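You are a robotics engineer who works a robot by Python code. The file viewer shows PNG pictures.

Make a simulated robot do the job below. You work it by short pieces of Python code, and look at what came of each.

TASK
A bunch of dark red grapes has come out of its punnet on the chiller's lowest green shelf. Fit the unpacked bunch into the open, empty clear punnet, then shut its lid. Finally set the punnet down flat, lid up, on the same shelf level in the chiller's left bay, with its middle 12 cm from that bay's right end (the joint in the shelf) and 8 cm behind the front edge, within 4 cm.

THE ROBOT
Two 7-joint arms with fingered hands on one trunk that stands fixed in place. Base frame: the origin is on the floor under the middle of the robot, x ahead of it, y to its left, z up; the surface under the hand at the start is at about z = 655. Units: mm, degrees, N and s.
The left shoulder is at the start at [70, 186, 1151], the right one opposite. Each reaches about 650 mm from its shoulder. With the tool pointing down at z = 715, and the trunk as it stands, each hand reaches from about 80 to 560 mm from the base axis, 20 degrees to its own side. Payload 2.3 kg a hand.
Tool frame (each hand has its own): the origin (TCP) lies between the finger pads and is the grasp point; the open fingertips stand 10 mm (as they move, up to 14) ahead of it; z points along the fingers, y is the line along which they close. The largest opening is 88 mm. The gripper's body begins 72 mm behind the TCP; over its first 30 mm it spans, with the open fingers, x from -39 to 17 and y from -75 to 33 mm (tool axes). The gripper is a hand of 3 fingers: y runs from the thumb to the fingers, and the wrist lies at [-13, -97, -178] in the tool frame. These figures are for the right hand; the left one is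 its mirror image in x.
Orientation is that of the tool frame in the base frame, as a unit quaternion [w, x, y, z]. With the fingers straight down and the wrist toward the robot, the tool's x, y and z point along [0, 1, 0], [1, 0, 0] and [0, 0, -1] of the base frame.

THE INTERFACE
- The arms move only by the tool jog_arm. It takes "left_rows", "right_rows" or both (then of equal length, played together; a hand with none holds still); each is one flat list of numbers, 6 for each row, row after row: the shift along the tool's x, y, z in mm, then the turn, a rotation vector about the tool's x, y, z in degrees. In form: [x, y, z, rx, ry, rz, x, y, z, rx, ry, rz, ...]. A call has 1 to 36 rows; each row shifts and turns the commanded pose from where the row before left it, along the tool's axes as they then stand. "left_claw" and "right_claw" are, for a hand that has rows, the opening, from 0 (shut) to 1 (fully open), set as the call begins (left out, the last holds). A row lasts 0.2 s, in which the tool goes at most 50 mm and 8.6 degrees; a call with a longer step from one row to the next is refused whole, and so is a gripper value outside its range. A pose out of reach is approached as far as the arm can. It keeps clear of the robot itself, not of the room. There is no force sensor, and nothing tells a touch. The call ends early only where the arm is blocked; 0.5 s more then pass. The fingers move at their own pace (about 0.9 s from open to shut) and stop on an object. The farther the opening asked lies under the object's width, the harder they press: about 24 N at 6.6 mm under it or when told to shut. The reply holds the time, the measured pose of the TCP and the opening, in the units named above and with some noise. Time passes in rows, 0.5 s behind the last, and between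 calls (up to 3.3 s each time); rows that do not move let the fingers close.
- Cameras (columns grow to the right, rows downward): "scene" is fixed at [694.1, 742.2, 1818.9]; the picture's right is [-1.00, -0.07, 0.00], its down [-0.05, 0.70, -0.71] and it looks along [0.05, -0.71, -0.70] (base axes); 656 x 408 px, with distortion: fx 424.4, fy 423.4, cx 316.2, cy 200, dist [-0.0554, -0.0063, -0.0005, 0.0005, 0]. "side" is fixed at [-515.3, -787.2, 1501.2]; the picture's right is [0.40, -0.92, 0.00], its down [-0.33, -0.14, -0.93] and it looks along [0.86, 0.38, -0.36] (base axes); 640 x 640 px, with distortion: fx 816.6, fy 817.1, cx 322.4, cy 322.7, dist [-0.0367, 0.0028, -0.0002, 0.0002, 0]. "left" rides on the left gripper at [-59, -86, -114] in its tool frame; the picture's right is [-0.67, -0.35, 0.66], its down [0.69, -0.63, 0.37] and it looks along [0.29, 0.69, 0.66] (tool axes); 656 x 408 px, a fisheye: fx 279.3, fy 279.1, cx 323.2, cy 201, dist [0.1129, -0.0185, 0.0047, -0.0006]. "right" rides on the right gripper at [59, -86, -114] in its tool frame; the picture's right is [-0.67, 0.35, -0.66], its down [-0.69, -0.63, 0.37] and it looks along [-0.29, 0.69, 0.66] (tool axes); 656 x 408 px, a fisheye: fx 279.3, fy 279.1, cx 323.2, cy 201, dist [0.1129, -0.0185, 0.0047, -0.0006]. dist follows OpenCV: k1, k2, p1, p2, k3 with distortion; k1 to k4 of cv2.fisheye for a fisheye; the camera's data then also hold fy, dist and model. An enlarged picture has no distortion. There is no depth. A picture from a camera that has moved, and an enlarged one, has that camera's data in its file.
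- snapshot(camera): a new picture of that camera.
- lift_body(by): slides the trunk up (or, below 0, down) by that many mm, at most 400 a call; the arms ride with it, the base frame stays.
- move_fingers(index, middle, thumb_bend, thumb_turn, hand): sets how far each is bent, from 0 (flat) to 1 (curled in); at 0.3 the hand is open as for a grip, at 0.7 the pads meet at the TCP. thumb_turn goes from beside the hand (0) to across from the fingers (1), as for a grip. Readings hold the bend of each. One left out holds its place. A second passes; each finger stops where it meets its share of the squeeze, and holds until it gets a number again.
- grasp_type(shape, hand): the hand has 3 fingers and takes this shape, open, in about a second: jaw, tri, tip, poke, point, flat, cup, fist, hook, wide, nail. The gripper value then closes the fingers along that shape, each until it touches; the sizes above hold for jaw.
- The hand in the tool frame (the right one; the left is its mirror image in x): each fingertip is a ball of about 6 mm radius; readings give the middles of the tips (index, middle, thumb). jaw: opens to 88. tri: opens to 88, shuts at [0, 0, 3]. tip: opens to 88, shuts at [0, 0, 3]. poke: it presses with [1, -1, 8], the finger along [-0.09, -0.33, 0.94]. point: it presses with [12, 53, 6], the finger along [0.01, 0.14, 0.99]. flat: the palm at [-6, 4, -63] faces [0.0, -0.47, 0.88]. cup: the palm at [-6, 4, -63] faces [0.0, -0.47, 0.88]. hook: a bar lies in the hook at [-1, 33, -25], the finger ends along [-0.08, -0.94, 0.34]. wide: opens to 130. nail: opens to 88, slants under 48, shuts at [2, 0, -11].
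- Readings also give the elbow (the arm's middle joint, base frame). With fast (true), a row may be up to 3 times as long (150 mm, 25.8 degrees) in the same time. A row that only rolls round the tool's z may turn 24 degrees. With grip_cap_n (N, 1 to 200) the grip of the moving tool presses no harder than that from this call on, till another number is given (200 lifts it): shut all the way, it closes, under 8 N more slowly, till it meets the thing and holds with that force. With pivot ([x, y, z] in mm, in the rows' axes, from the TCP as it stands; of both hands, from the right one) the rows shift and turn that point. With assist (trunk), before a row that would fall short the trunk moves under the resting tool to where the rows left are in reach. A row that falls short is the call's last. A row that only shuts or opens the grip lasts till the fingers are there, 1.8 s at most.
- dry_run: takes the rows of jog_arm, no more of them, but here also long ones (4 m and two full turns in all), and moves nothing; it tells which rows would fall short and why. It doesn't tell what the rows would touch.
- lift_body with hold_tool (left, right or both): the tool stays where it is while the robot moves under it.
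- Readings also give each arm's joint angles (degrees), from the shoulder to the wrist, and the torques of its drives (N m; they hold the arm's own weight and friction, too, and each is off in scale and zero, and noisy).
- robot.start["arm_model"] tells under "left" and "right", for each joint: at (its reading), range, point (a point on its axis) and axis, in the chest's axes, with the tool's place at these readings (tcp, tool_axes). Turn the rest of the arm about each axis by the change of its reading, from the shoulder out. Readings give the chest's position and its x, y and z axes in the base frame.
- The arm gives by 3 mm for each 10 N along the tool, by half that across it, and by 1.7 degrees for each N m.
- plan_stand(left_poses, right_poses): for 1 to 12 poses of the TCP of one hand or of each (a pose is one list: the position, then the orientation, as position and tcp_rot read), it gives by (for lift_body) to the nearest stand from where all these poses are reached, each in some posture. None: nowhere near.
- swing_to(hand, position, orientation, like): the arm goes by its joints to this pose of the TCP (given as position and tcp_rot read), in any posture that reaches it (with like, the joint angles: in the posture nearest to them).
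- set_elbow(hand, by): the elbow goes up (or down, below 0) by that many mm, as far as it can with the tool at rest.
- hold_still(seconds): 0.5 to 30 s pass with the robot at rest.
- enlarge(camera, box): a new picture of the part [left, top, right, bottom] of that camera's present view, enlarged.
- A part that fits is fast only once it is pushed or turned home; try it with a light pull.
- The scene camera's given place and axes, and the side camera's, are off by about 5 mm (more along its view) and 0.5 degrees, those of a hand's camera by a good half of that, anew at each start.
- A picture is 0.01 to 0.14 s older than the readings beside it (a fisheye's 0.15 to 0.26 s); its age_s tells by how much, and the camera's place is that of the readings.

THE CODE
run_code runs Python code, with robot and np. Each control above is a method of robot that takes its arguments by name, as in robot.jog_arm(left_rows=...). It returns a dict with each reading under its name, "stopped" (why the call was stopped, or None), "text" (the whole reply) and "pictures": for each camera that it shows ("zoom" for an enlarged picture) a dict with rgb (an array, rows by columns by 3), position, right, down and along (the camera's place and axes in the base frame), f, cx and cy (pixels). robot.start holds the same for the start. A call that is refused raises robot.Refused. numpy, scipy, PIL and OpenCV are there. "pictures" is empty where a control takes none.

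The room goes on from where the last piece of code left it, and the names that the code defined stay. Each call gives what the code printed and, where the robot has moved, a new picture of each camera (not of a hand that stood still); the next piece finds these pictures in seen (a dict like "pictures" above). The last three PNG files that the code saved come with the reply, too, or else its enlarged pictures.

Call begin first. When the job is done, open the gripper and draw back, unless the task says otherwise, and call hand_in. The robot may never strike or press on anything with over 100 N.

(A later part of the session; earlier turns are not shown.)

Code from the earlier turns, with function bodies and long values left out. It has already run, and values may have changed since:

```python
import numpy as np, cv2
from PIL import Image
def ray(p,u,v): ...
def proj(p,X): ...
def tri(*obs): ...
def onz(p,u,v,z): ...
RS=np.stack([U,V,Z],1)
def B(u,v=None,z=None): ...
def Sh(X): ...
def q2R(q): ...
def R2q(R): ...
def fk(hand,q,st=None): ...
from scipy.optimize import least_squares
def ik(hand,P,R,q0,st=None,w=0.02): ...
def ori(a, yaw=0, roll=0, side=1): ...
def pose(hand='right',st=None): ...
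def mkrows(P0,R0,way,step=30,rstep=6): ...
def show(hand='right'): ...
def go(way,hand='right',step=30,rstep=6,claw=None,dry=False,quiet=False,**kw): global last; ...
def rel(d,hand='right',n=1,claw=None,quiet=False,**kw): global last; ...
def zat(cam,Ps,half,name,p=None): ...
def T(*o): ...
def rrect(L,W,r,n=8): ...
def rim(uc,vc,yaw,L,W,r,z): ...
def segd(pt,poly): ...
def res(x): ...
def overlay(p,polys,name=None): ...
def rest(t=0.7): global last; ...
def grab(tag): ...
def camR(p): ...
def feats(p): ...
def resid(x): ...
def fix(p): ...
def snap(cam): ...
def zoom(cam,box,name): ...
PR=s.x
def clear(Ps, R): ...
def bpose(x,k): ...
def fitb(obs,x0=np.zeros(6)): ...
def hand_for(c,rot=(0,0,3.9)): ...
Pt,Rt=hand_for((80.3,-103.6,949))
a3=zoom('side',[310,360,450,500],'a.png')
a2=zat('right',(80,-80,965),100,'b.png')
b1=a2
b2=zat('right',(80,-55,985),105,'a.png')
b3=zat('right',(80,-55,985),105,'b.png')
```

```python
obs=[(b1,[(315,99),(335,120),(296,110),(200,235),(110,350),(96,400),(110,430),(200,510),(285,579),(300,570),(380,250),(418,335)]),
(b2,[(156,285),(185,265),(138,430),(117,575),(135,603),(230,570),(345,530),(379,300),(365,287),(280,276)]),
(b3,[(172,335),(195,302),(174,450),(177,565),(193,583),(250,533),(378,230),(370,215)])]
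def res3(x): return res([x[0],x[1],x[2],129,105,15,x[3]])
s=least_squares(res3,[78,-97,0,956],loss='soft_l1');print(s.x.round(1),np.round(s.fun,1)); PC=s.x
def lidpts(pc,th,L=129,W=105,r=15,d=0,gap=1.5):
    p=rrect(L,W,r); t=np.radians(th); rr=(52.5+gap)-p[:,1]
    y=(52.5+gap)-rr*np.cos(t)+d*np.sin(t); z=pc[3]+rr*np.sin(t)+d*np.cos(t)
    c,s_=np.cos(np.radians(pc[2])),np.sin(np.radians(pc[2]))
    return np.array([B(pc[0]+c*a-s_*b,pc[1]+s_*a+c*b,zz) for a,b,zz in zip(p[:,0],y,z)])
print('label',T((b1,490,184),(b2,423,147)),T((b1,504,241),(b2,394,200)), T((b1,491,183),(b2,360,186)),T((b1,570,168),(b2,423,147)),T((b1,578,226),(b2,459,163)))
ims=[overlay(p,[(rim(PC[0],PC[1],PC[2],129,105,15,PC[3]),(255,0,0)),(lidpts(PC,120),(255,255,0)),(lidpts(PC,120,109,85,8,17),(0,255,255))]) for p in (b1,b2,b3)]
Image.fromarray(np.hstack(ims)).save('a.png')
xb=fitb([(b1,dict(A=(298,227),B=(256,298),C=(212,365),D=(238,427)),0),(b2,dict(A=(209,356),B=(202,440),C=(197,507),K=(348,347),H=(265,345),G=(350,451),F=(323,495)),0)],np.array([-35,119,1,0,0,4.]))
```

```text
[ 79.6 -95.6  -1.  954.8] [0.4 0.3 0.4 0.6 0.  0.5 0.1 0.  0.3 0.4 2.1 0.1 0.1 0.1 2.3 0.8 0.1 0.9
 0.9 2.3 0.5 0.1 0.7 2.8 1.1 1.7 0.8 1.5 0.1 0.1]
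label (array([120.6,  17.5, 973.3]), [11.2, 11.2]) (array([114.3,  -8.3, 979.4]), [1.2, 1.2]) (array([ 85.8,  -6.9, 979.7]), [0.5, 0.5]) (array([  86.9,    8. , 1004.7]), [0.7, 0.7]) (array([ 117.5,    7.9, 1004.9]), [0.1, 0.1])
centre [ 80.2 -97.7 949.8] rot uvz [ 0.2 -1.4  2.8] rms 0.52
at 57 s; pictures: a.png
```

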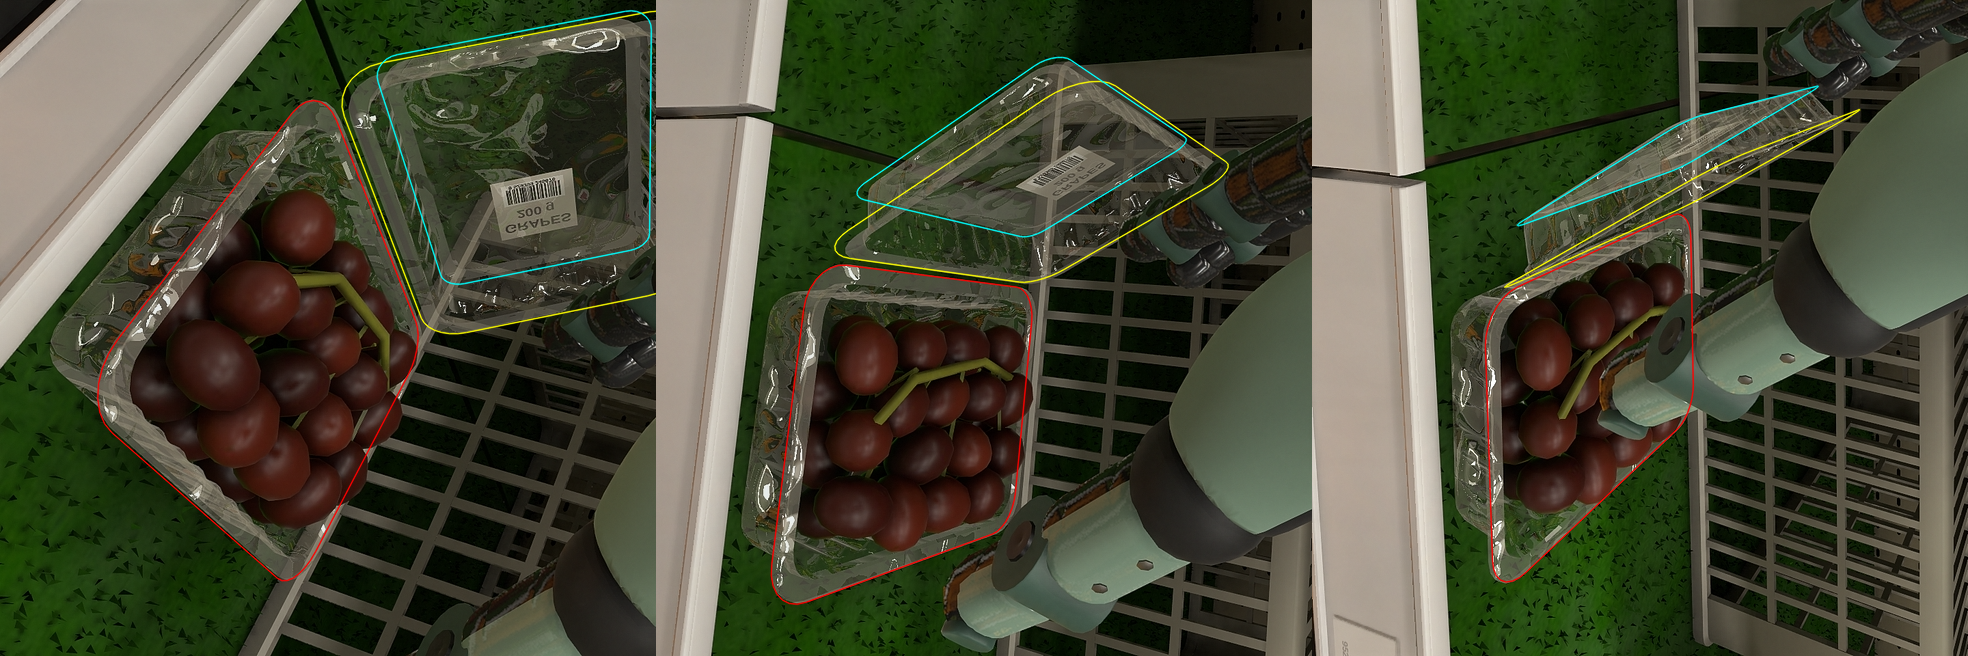

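```python
last=robot.grasp_type(shape='poke',hand='right'); show(); print(last['right_fingertips'])
TIP=np.array(last['right_fingertips'][0])
VH,ZH=-41.6,955.5
def lidway(th,r=78,d=24.5,u=None):
    t=np.radians(th); k=np.clip(th/120,0,1)
    R=ori(48+14*k,yaw=-20-25*k); u=u or 79-12*k
    tip=np.array([u,VH-r*np.cos(t)+d*np.sin(t),ZH+r*np.sin(t)+d*np.cos(t)])
    return tip-RS.T@R@TIP,R
q=np.array(last['right_joint angles'])
for th in (135,120,90,60,30,0):
    p,R=lidway(th); q,e=ik('right',B(p),R,q); print(th,p.round(),clear(p,R),q,e)
p,R=lidway(135)
w=[((-10,55,1030),R),(p+[-40,10,5],R),(p,R)]
go(w+[lidway(t) for t in range(125,-1,-25)],dry=True)
go(w,step=15,quiet=True); rest(0.7); show()
a2=zat('right',(70,-30,990),130,'a.png');a4=zoom('scene',[355,95,455,175],'b.png')
```

```text
right t 58.4 stopped None S [ -20.1   20.4 1076.8] z [ 0.286 -0.404 -0.869] y [0.821 0.571 0.005] w 0.2
  q [150.8, -5.8, -3.9, 96.0, -53.1, -30.3, 43.0] elbow [-288.4  -98.4 1336.8] tq [5.45, -0.01, -0.47, -2.35, -0.12, -0.06, -0.07] chest [5.0, -1.0, 1152.3]
  tips [[-17.8, 22.7, 1072.0], [-29.9, 28.8, 1112.2], [-32.6, 41.1, 1099.2]] bend [0.68, 0.91, 1.0, 0.93]
[[2.9, 3.2, 3.9], [-6.6, -3.1, -37.0], [9.9, 1.7, -31.4]]
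135 [ 63.  30. 998.] {'hand_up': np.float64(52.0), 'wrist_up': np.float64(131.0), 'cam': [-88.3, 60.0, 999.1]} [114.  -16.9 -22.1  75.2 -85.  -30.9  66.1] 0.0
120 [  63.   18. 1015.] {'hand_up': np.float64(35.0), 'wrist_up': np.float64(128.0), 'cam': [-88.3, 47.8, 1016.6]} [118.3 -17.5 -23.3  80.5 -87.4 -28.2  68.2] 0.0
90 [  67.  -18. 1038.] {'hand_up': np.float64(16.0), 'wrist_up': np.float64(122.0), 'cam': [-87.1, -5.4, 1047.3]} [ 132.8   -3.5  -14.5   96.3 -123.4  -29.5   86. ] 0.0
60 [  70.  -61. 1040.] {'hand_up': np.float64(14.0), 'wrist_up': np.float64(114.0), 'cam': [-83.5, -65.4, 1057.0]} [ 143.    15.1  -12.2  106.5 -148.9  -32.7   89.5] 0.0
30 [  73.  -99. 1020.] {'hand_up': np.float64(20.0), 'wrist_up': np.float64(102.0), 'cam': [-77.5, -120.6, 1045.2]} [ 151.4   39.4  -11.   109.8 -162.   -32.9   74.7] 0.0
0 [  77. -122.  985.] {'hand_up': np.float64(47.0), 'wrist_up': np.float64(88.0), 'cam': [-69.1, -160.6, 1017.2]} [ 158.2   63.7   -9.7  106.6 -162.   -27.3   47.9] 0.0
every row is in reach
right fingertips at the last pose, as now bent (base frame): [[448.0, -442.0, 979.0], [431.0, -423.0, 1013.0], [432.0, -415.0, 998.0]]
right t 62.7 stopped None S [ 62.7  31.6 995.8] z [ 0.623 -0.627 -0.468] y [ 0.708  0.706 -0.002] w 0.2
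  q [117.1, 0.6, 4.6, 75.9, -106.7, -51.6, 63.0] elbow [-216.5  -52.9 1234.3] tq [7.68, -0.57, -0.23, -1.63, -0.2, -0.39, -0.02] chest [6.5, -2.0, 1151.0]
  tips [[63.1, 30.9, 993.8], [38.5, 51.4, 1020.5], [38.7, 52.4, 1007.8]] bend [0.71, 0.93, 1.0, 1.0]
at 63 s; pictures: scene, right, side, a.png, b.png
```

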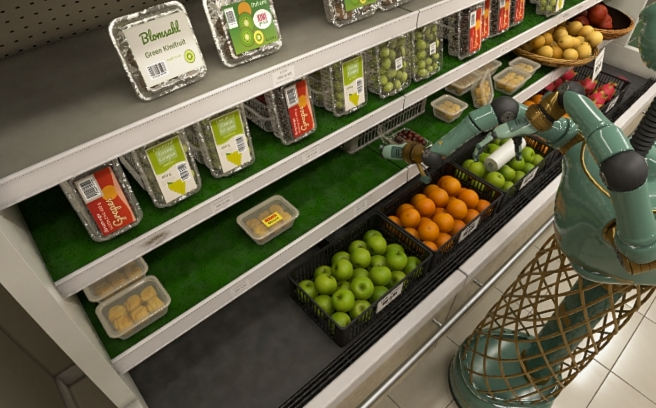

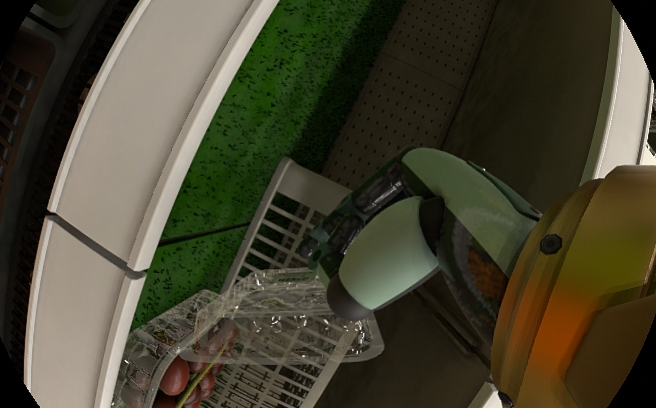

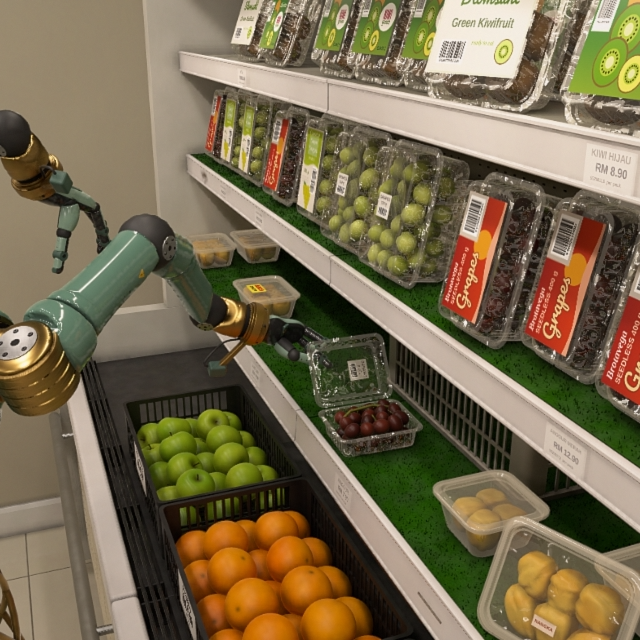

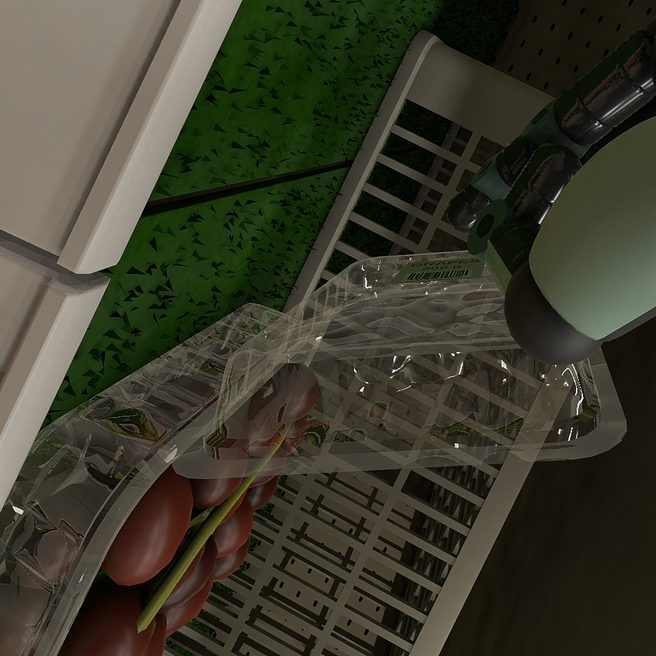

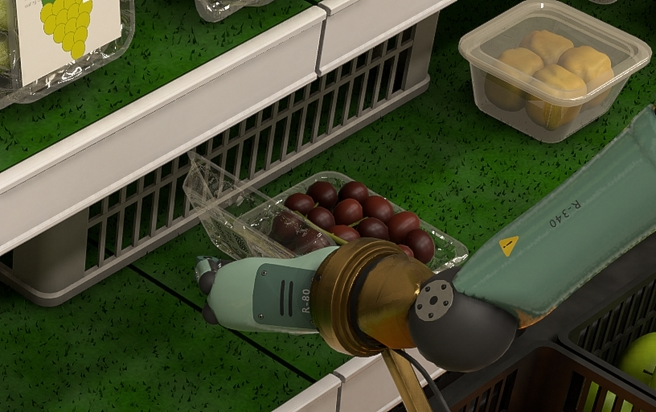

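```python
go([lidway(t,r=72) for t in range(130,54,-5)],step=8,quiet=True); rest(0.7); show()
a2=zat('right',(70,-70,990),150,'a.png');a4=zoom('scene',[360,95,460,175],'b.png'); a3=zoom('side',[290,320,450,480],'c.png')
```

```text
right t 67.3 stopped None S [  70.4  -66.6 1032.3] z [ 0.696 -0.425 -0.579] y [0.523 0.852 0.003] w 0.2
  q [145.3, 25.4, -6.0, 108.9, -148.3, -38.9, 77.9] elbow [-201.7 -179.6 1307.3] tq [4.82, -2.93, 0.81, -1.9, -0.04, -0.42, -0.04] chest [4.9, -2.4, 1153.0]
  tips [[70.7, -67.0, 1030.2], [45.1, -54.9, 1060.9], [43.7, -53.1, 1048.3]] bend [0.71, 0.93, 1.0, 1.0]
at 67 s; pictures: scene, right, side, a.png, b.png, c.png
```

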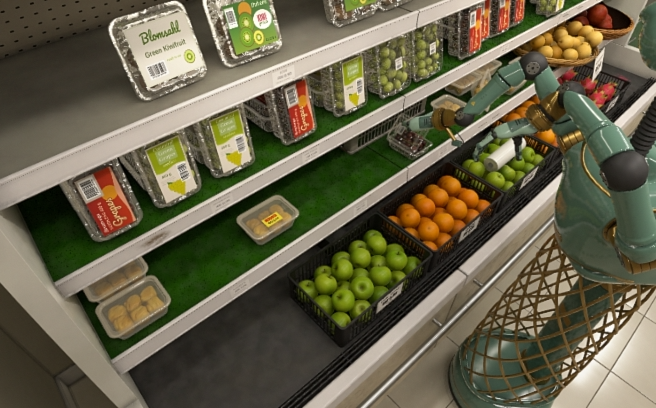

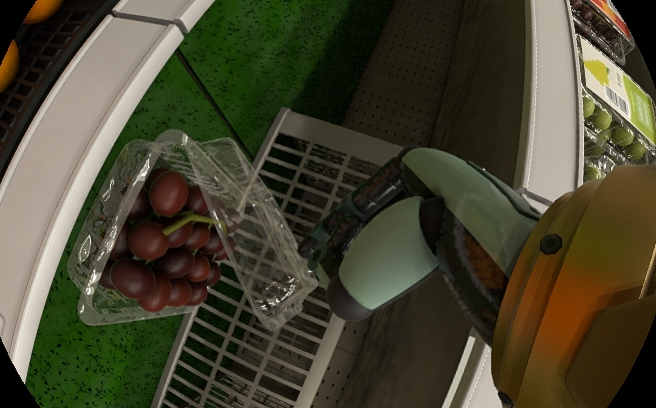

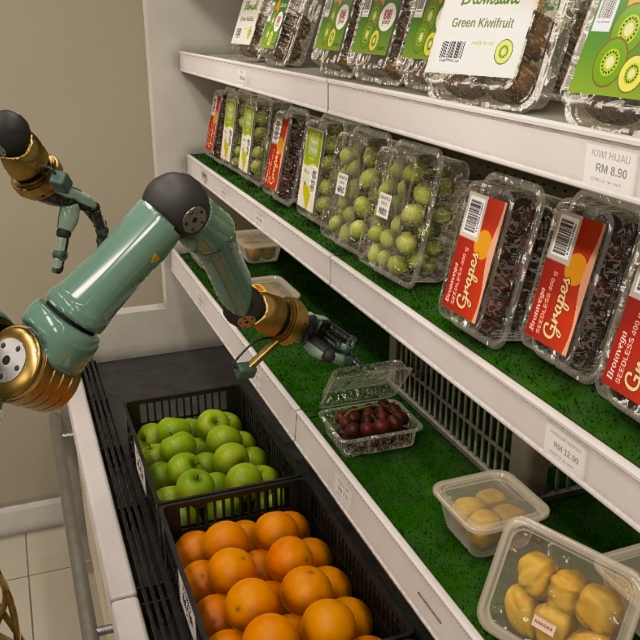

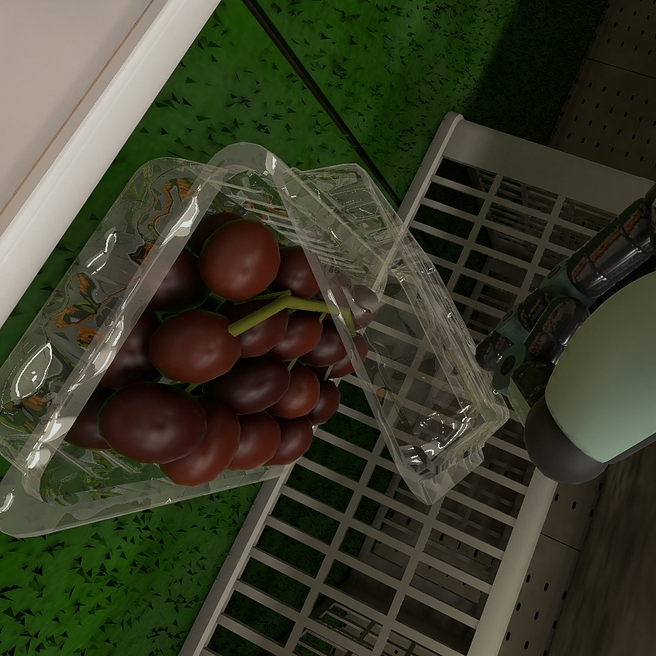

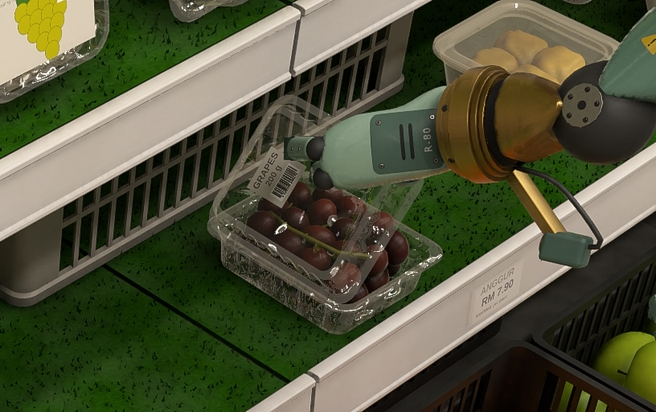

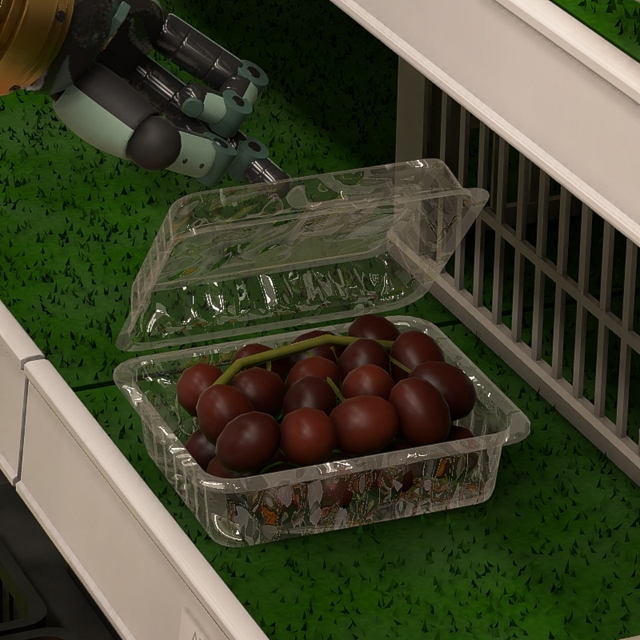

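```python
go([lidway(t,r=72+10*(50-t)/44) for t in (50,45,40,35,30,25,20,15,10,6)],step=6,quiet=True); rest(0.7); show()
a2=zat('right',(70,-100,965),130,'a.png');a4=zoom('scene',[370,100,450,170],'b.png'); a3=zoom('side',[310,360,440,490],'c.png')
```

```text
right t 72.3 stopped None S [  76.9 -122.2  994.6] z [ 0.7   -0.278 -0.657] y [ 0.364  0.931 -0.007] w 0.2
  q [159.9, 60.8, -10.3, 109.6, -160.1, -30.8, 48.8] elbow [-184.5 -302.  1249.1] tq [3.22, -4.74, 2.33, -0.9, -0.13, -0.18, -0.04] chest [5.0, -3.9, 1153.2]
  tips [[77.1, -122.5, 992.5], [52.9, -116.0, 1025.8], [49.9, -114.1, 1013.5]] bend [0.71, 0.93, 1.0, 1.0]
at 72 s; pictures: scene, right, side, a.png, b.png, c.png
```

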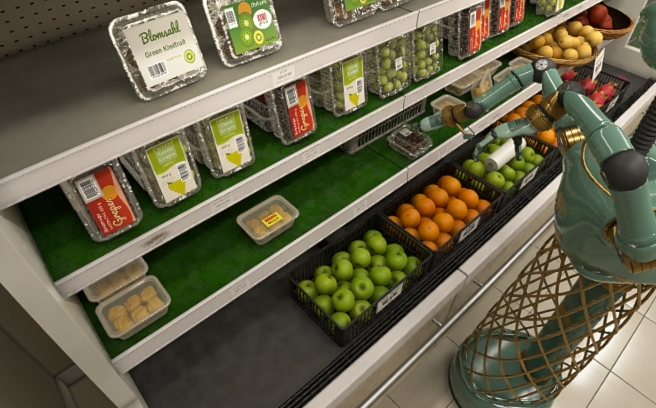

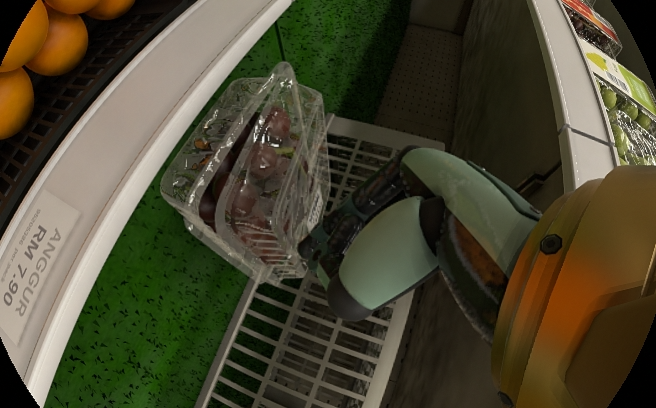

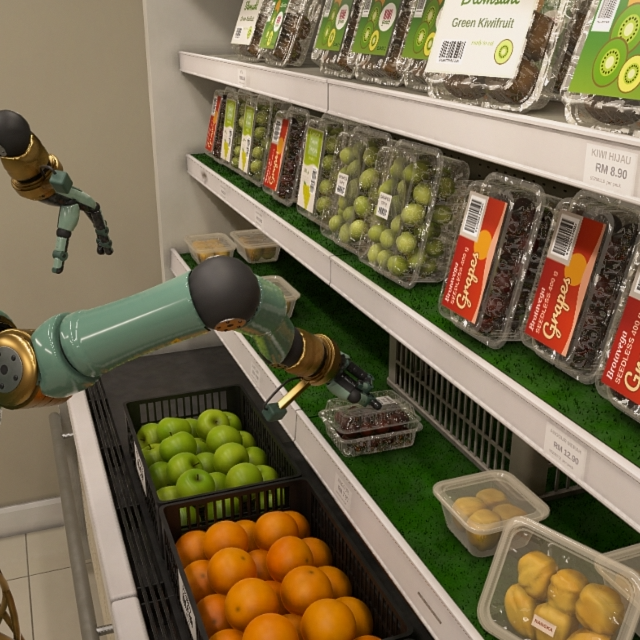

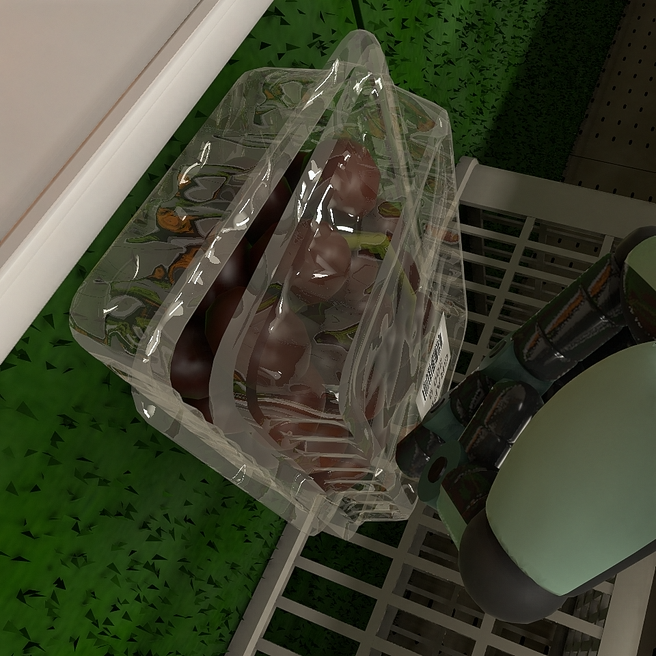

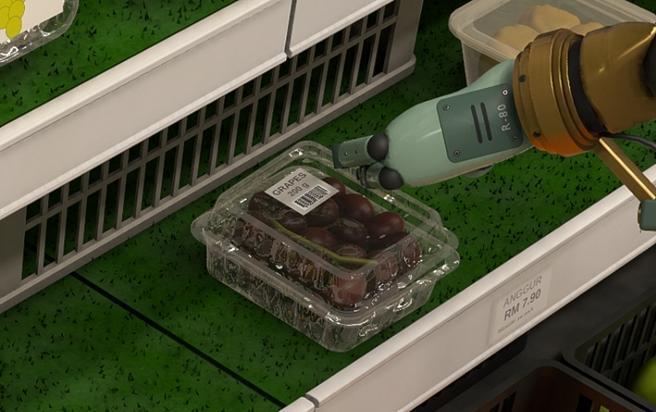

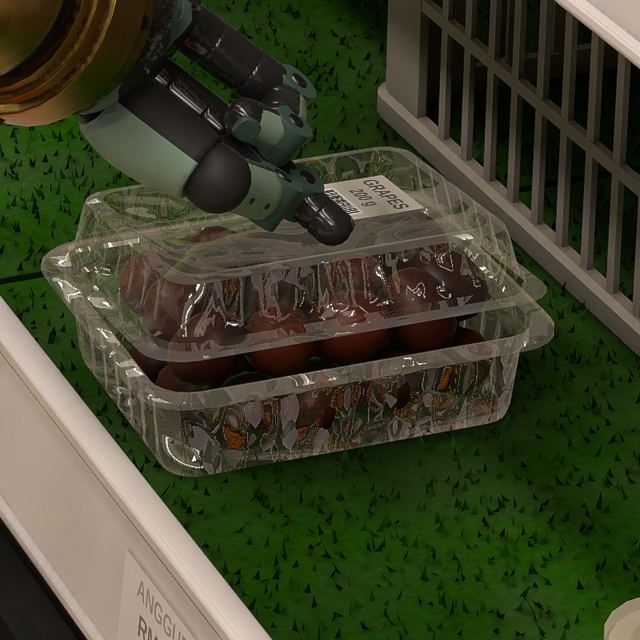

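```python
def tipS(i=0):
    P,R=pose(); return Sh(P+R@np.array(last['right_fingertips'][i]))
ims=[]; tot=0
for dz in (4,3,2,2,2,2):
    rel((0,0,-dz),n=2,quiet=True); rest(0.5); tot+=dz
    print(tot,Sh(pose()[0]),tipS(),last['right_bend'],last['right_joint torques'],last['stopped'])
    ims.append(zoom('side',[330,385,430,465],'t.png')['rgb'])
print(ims[0].shape)
Image.fromarray(np.vstack([np.hstack(ims[:3]),np.hstack(ims[3:])])).save('a.png')
a2=zat('right',(70,-100,960),130,'b.png')
```

```text
4 [  78.2 -122.5  990.5] [  78.4 -122.8  988.4] [0.71, 0.93, 1.0, 1.0] [3.63, -4.79, 2.32, -1.01, -0.16, -0.16, -0.06] None
7 [  77.6 -122.5  989.9] [  77.8 -122.8  987.8] [0.72, 0.93, 1.0, 1.0] [1.56, -2.63, 0.35, 0.72, 0.41, 0.32, 0.12] None
9 [  77.7 -122.   989.3] [  77.3 -123.2  986.6] [0.71, 0.93, 1.0, 1.0] [-0.22, -1.86, -0.88, 1.99, 1.02, 0.73, 0.21] None
11 [  77.1 -122.7  984.1] [  76.7 -123.9  981.4] [0.71, 0.93, 1.0, 1.0] [0.71, -2.63, 0.84, 0.42, 0.4, 0.53, 0.13] None
13 [  75.9 -122.9  985.5] [  76.9 -122.9  982.7] [0.71, 0.93, 1.0, 1.0] [-0.02, -2.8, 0.26, 1.04, 0.72, 0.59, 0.18] None
15 [  75.6 -121.7  985.2] [  75.3 -119.8  982.9] [0.71, 0.93, 1.0, 1.0] [-3.13, -0.19, -2.32, 3.04, 1.67, 1.45, 0.4] None
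(640, 640, 3)
at 80 s; pictures: scene, right, left, side, t.png, a.png, b.png
```

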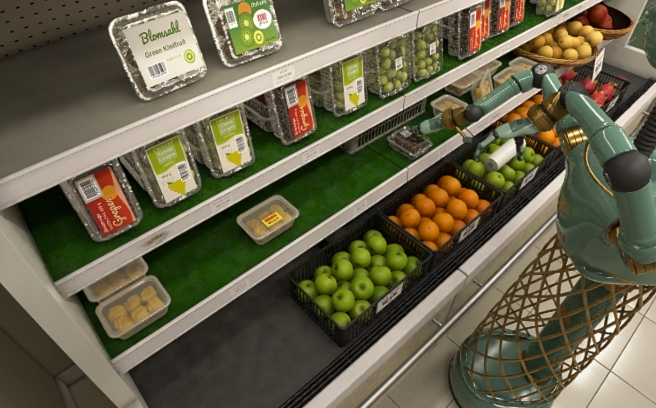

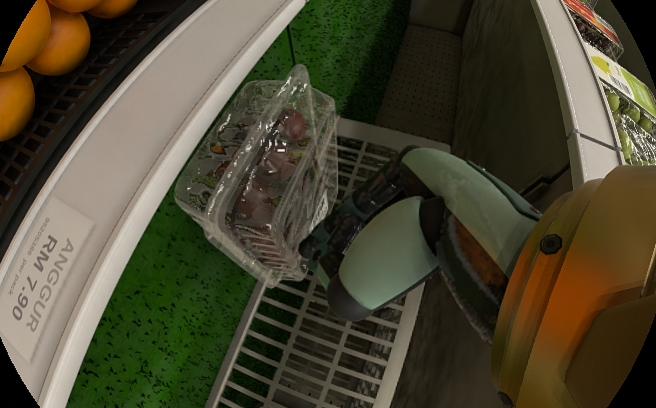

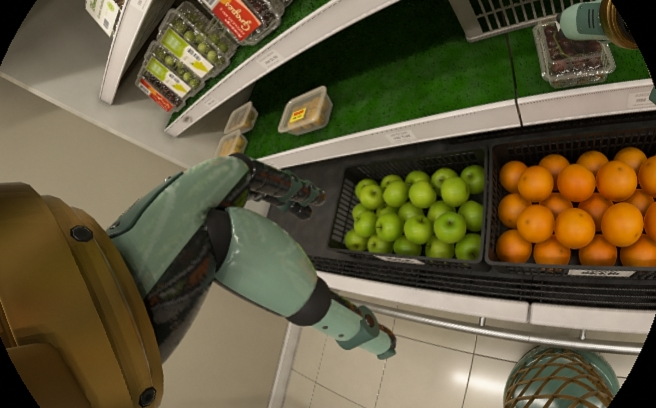

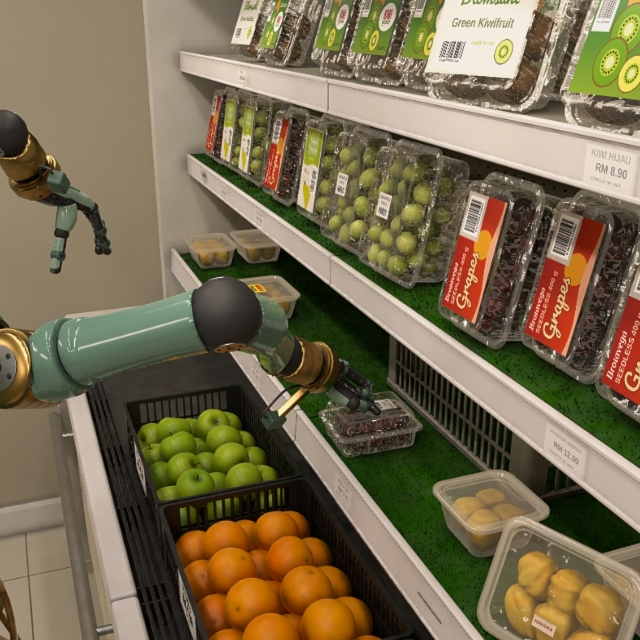

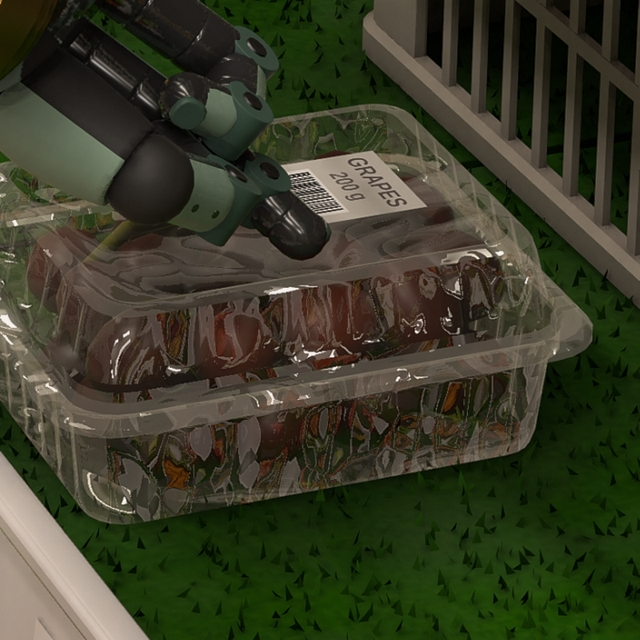

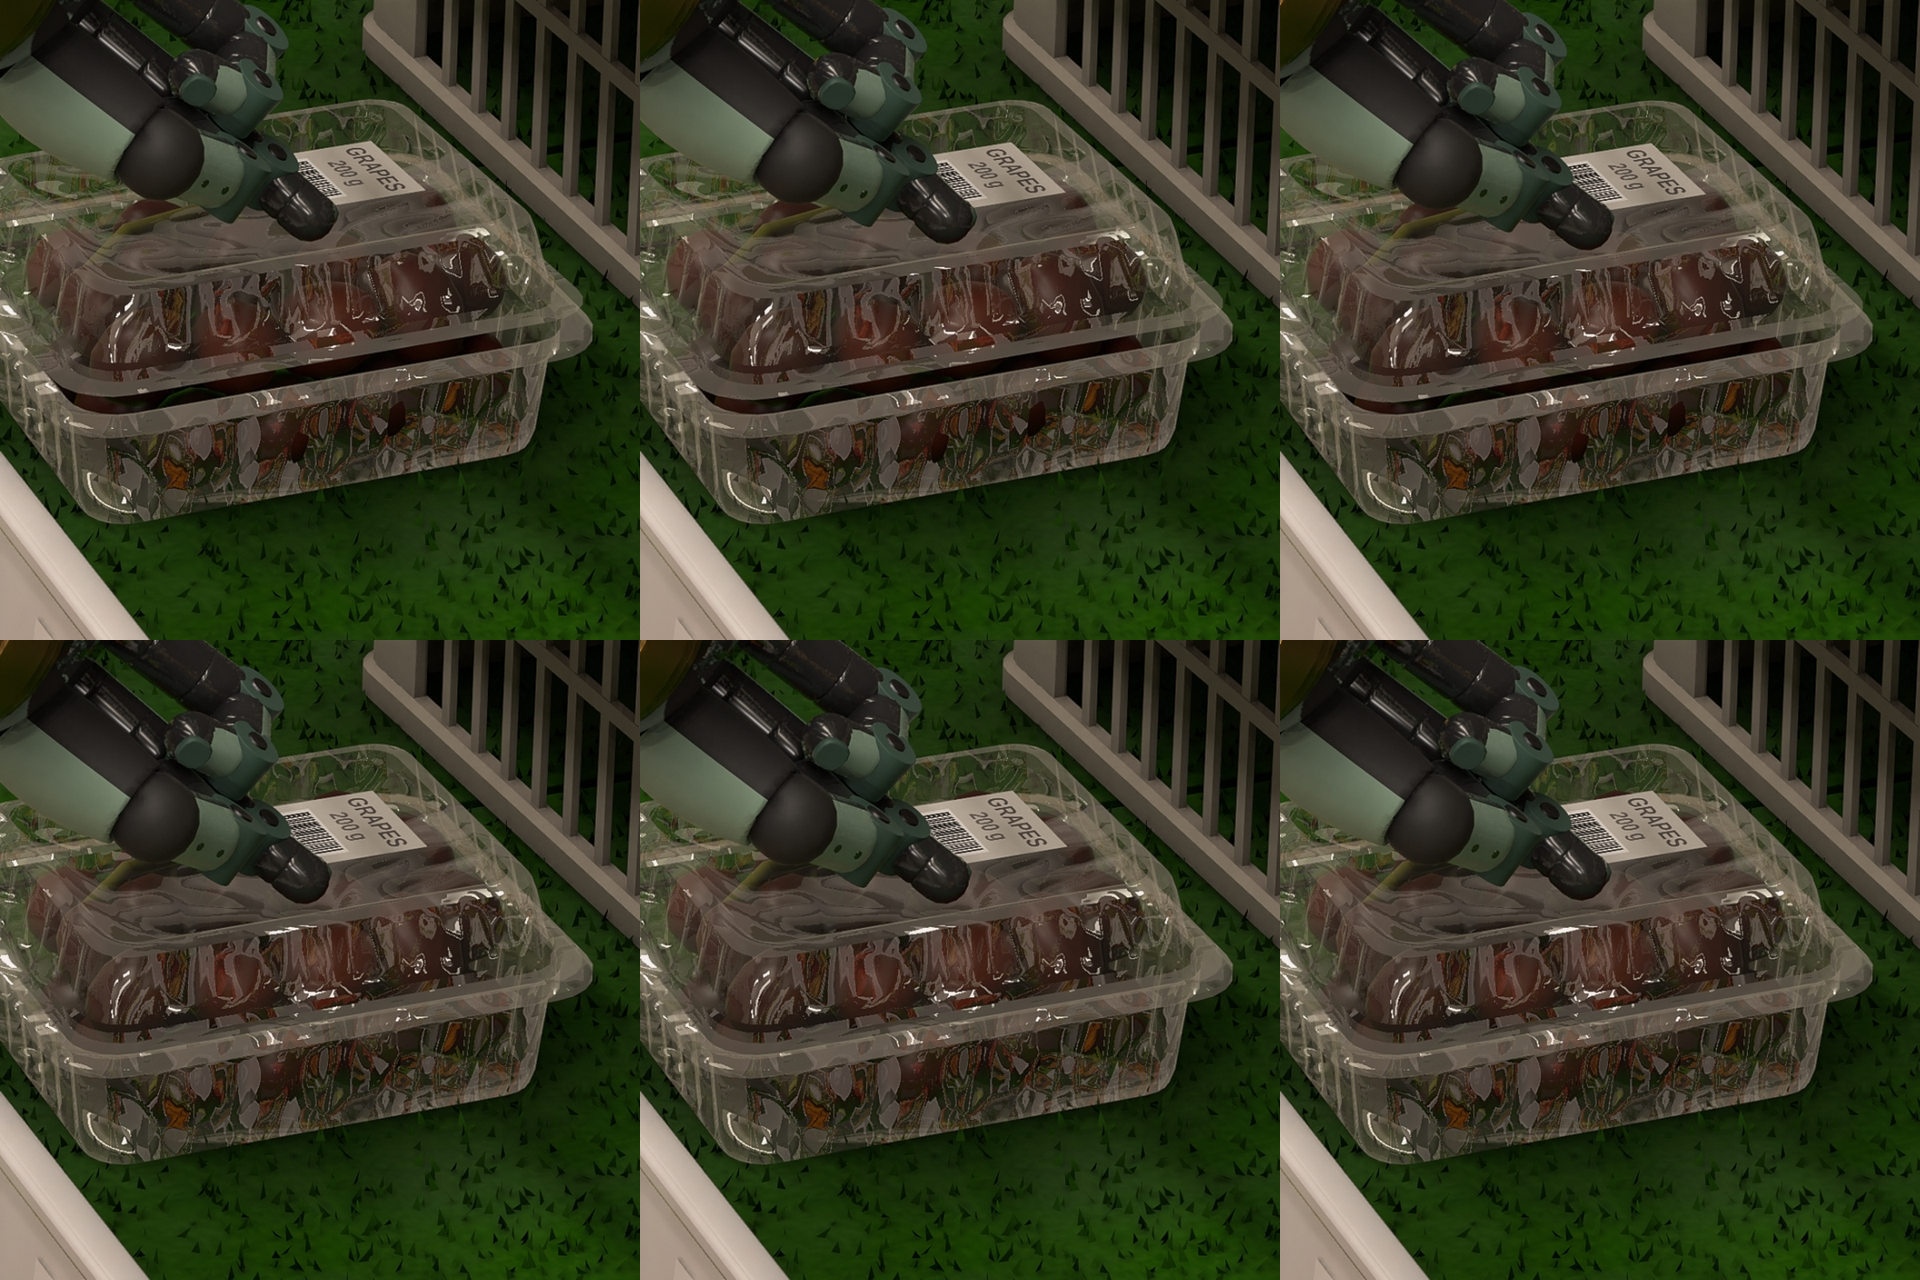

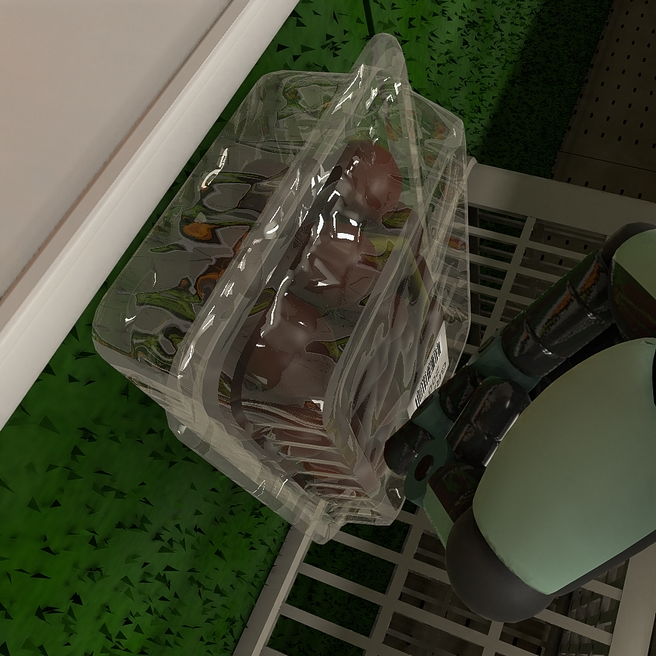

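```python
rel((0,0,12),n=4,quiet=True); rel((-10,0,25),n=3,quiet=True); rest(1.5); show()
a3=zoom('side',[315,370,435,490],'a.png')
go([((-10,-130,1040),ori(45,yaw=-25))],step=15,quiet=True); rest(1); show()
c1=zat('right',(80,-96,955),85,'b.png'); a4=zoom('scene',[375,110,445,170],'c.png')
```

```text
right t 83.7 stopped None S [  67.2 -122.6 1015.8] z [ 0.697 -0.273 -0.663] y [ 0.362  0.932 -0.002] w 0.2
  q [168.4, 59.2, -14.2, 113.1, -152.7, -30.8, 42.8] elbow [-197.1 -314.3 1256.8] tq [3.26, -4.68, 2.3, -1.09, -0.18, -0.09, -0.07] chest [3.0, -4.2, 1152.0]
  tips [[67.1, -123.0, 1012.5], [43.3, -116.7, 1047.2], [39.5, -114.4, 1034.5]] bend [0.71, 0.93, 1.0, 1.0]
right t 86.0 stopped None S [  28.1 -126.7 1029.1] z [ 0.669 -0.295 -0.682] y [ 0.396  0.918 -0.008] w 0.2
  q [170.5, 41.3, -22.5, 124.7, -163.0, -30.2, 70.6] elbow [-221.7 -282.5 1312.7] tq [3.17, -3.74, 1.47, -1.51, -0.15, -0.27, -0.04] chest [4.0, -3.6, 1151.6]
  tips [[27.9, -127.1, 1025.8], [5.3, -120.1, 1061.1], [1.3, -117.6, 1048.5]] bend [0.71, 0.93, 1.0, 1.0]
at 86 s; pictures: scene, right, left, side, a.png, b.png, c.png
```

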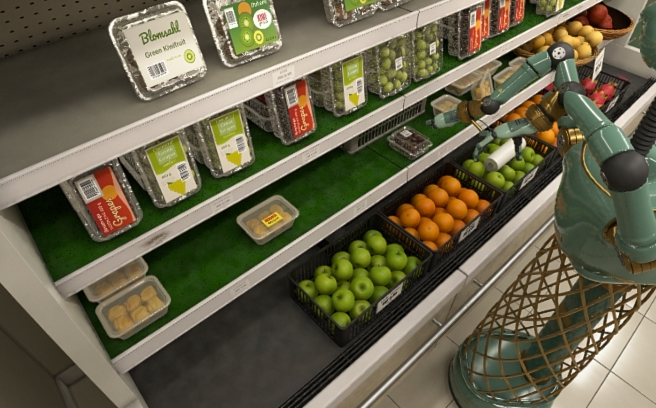

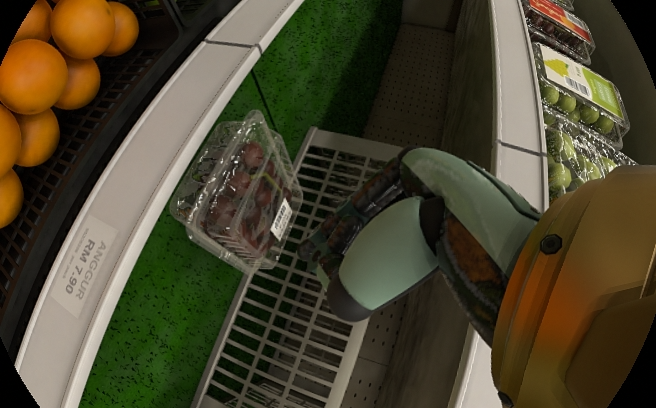

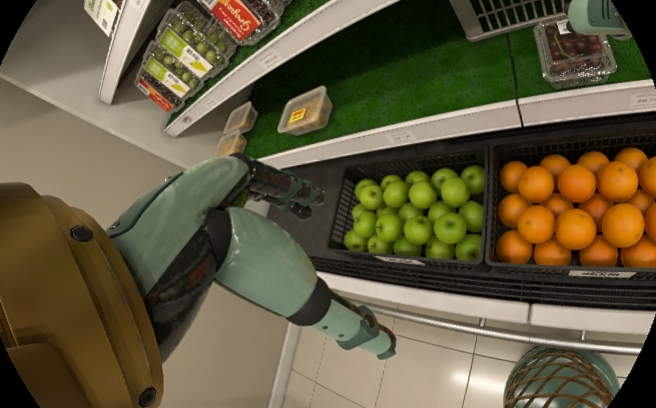

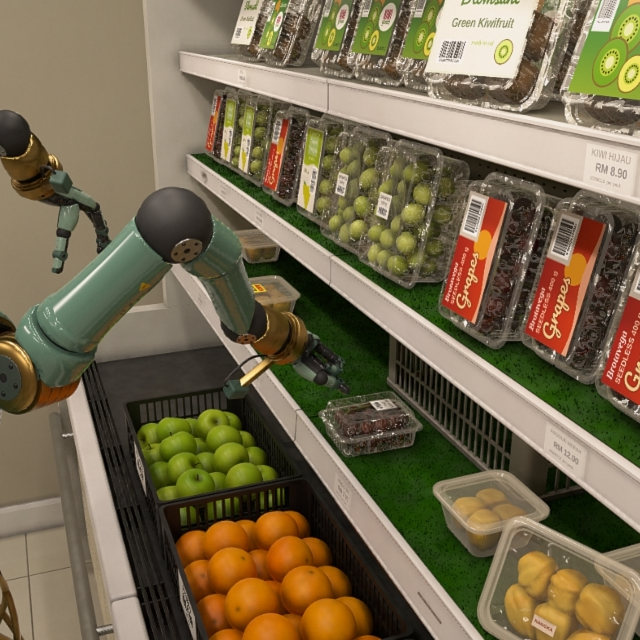

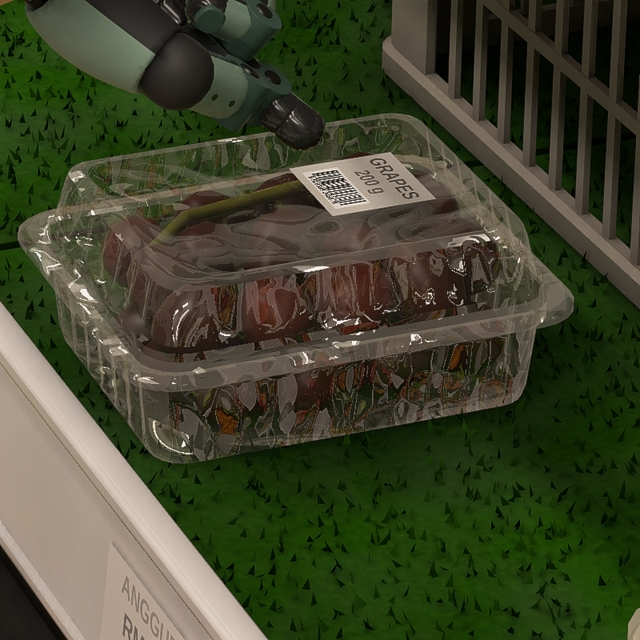

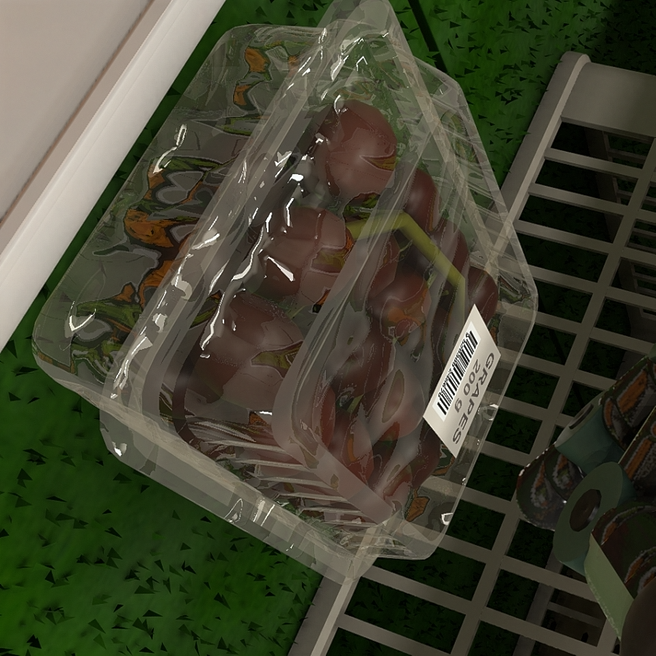

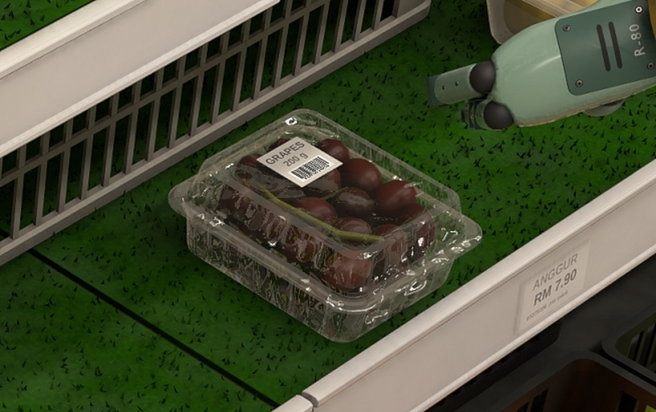

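```python
print(last['text'][:600])
w=[((10,-40,1040),ori(45,yaw=-25)),((0,20,1045),ori(42,yaw=-20))]
go(w,dry=True)
go(w,step=15,quiet=True); rest(0.5); show()
RP=ori(35,yaw=-1)
for p in [(84,-95.6,946),(84,-95.6,960),(84,120,958),(50,-95.6,1010),(30,-95.6,1020)]: print(p,clear(p,RP),ik('right',B(p),RP,np.array([128,26,-37,103,-52,64,-20.])))
```

```text
t: 86.0
left_position: [324.3, -54.7, 1190.6]
left_tcp_rot: [-0.001, 0.706, 0.708, -0.001]
left_gripper_width: 87.7
left_shape: jaw
left_bend: [0.3, 0.3, 0.3, 0.97]
left_fingertips: [[-4.9, 48.6, 2.1], [9.1, 50.6, 3.2], [-0.7, -49.8, 1.1]]
left_joint angles: [147.7, 1.8, 86.7, 88.1, 110.7, 88.2, -94.5]
left_joint torques: [4.12, 2.23, 1.6, -1.87, -0.26, 0.01, 0.03]
left_elbow: [193.7, 169.0, 1344.6]
right_position: [405.3, -411.5, 1029.1]
right_tcp_rot: [0.328, 0.514, 0.76, -0.227]
right_gripper_width: 0.2
right_shape: poke
right_bend: [0.71, 0.93, 1.0, 1.0]
right_fingertips: [[2.4, -0.4, 2.2]
every row is in reach
right fingertips at the last pose, as now bent (base frame): [[489.0, -287.0, 1042.0], [478.0, -270.0, 1078.0], [476.0, -264.0, 1066.0]]
right t 89.0 stopped None S [-1.0000e-01  2.2500e+01  1.0448e+03] z [ 0.628 -0.226 -0.745] y [0.341 0.94  0.002] w 0.2
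  q [150.5, 16.5, 2.3, 111.1, -134.1, -24.2, 73.7] elbow [-233.1 -162.4 1331.2] tq [4.84, -1.9, 0.74, -2.16, -0.04, -0.29, -0.03] chest [4.2, -2.6, 1152.3]
  tips [[-0.6, 22.2, 1041.6], [-20.7, 26.5, 1078.8], [-25.8, 29.2, 1066.6]] bend [0.71, 0.93, 1.0, 1.0]
(84, -95.6, 946) {'hand_up': np.float64(30.0), 'wrist_up': np.float64(32.0), 'cam': [-31.2, -179.6, 1005.5]} (array([117.2,  20.5, -43.1,  81.8, -73.3,  55.3,  10. ]), 0.0)
(84, -95.6, 960) {'hand_up': np.float64(22.0), 'wrist_up': np.float64(26.0), 'cam': [-31.2, -179.6, 1019.5]} (array([119.3,  19.3, -45. ,  82.6, -74.7,  56.1,  12.1]), 0.0)
(84, 120, 958) {'hand_up': np.float64(23.0), 'wrist_up': np.float64(27.0), 'cam': [-31.2, 36.0, 1017.5]} (array([ 98.3,  -2.5, -47.9,  42.6, -80.2,  37.5,  63.4]), 0.1)
(50, -95.6, 1010) {'hand_up': np.float64(21.0), 'wrist_up': np.float64(58.0), 'cam': [-65.2, -179.6, 1069.5]} (array([131.9,  11.3, -50.2,  97.4, -78.1,  58.1,  11.7]), 0.0)
(30, -95.6, 1020) {'hand_up': np.float64(40.0), 'wrist_up': np.float64(78.0), 'cam': [-85.2, -179.6, 1079.5]} (array([136.3,   8.2, -50.8, 104.6, -78.2,  58.1,   9.2]), 0.0)
at 89 s; pictures: scene, right, side
```

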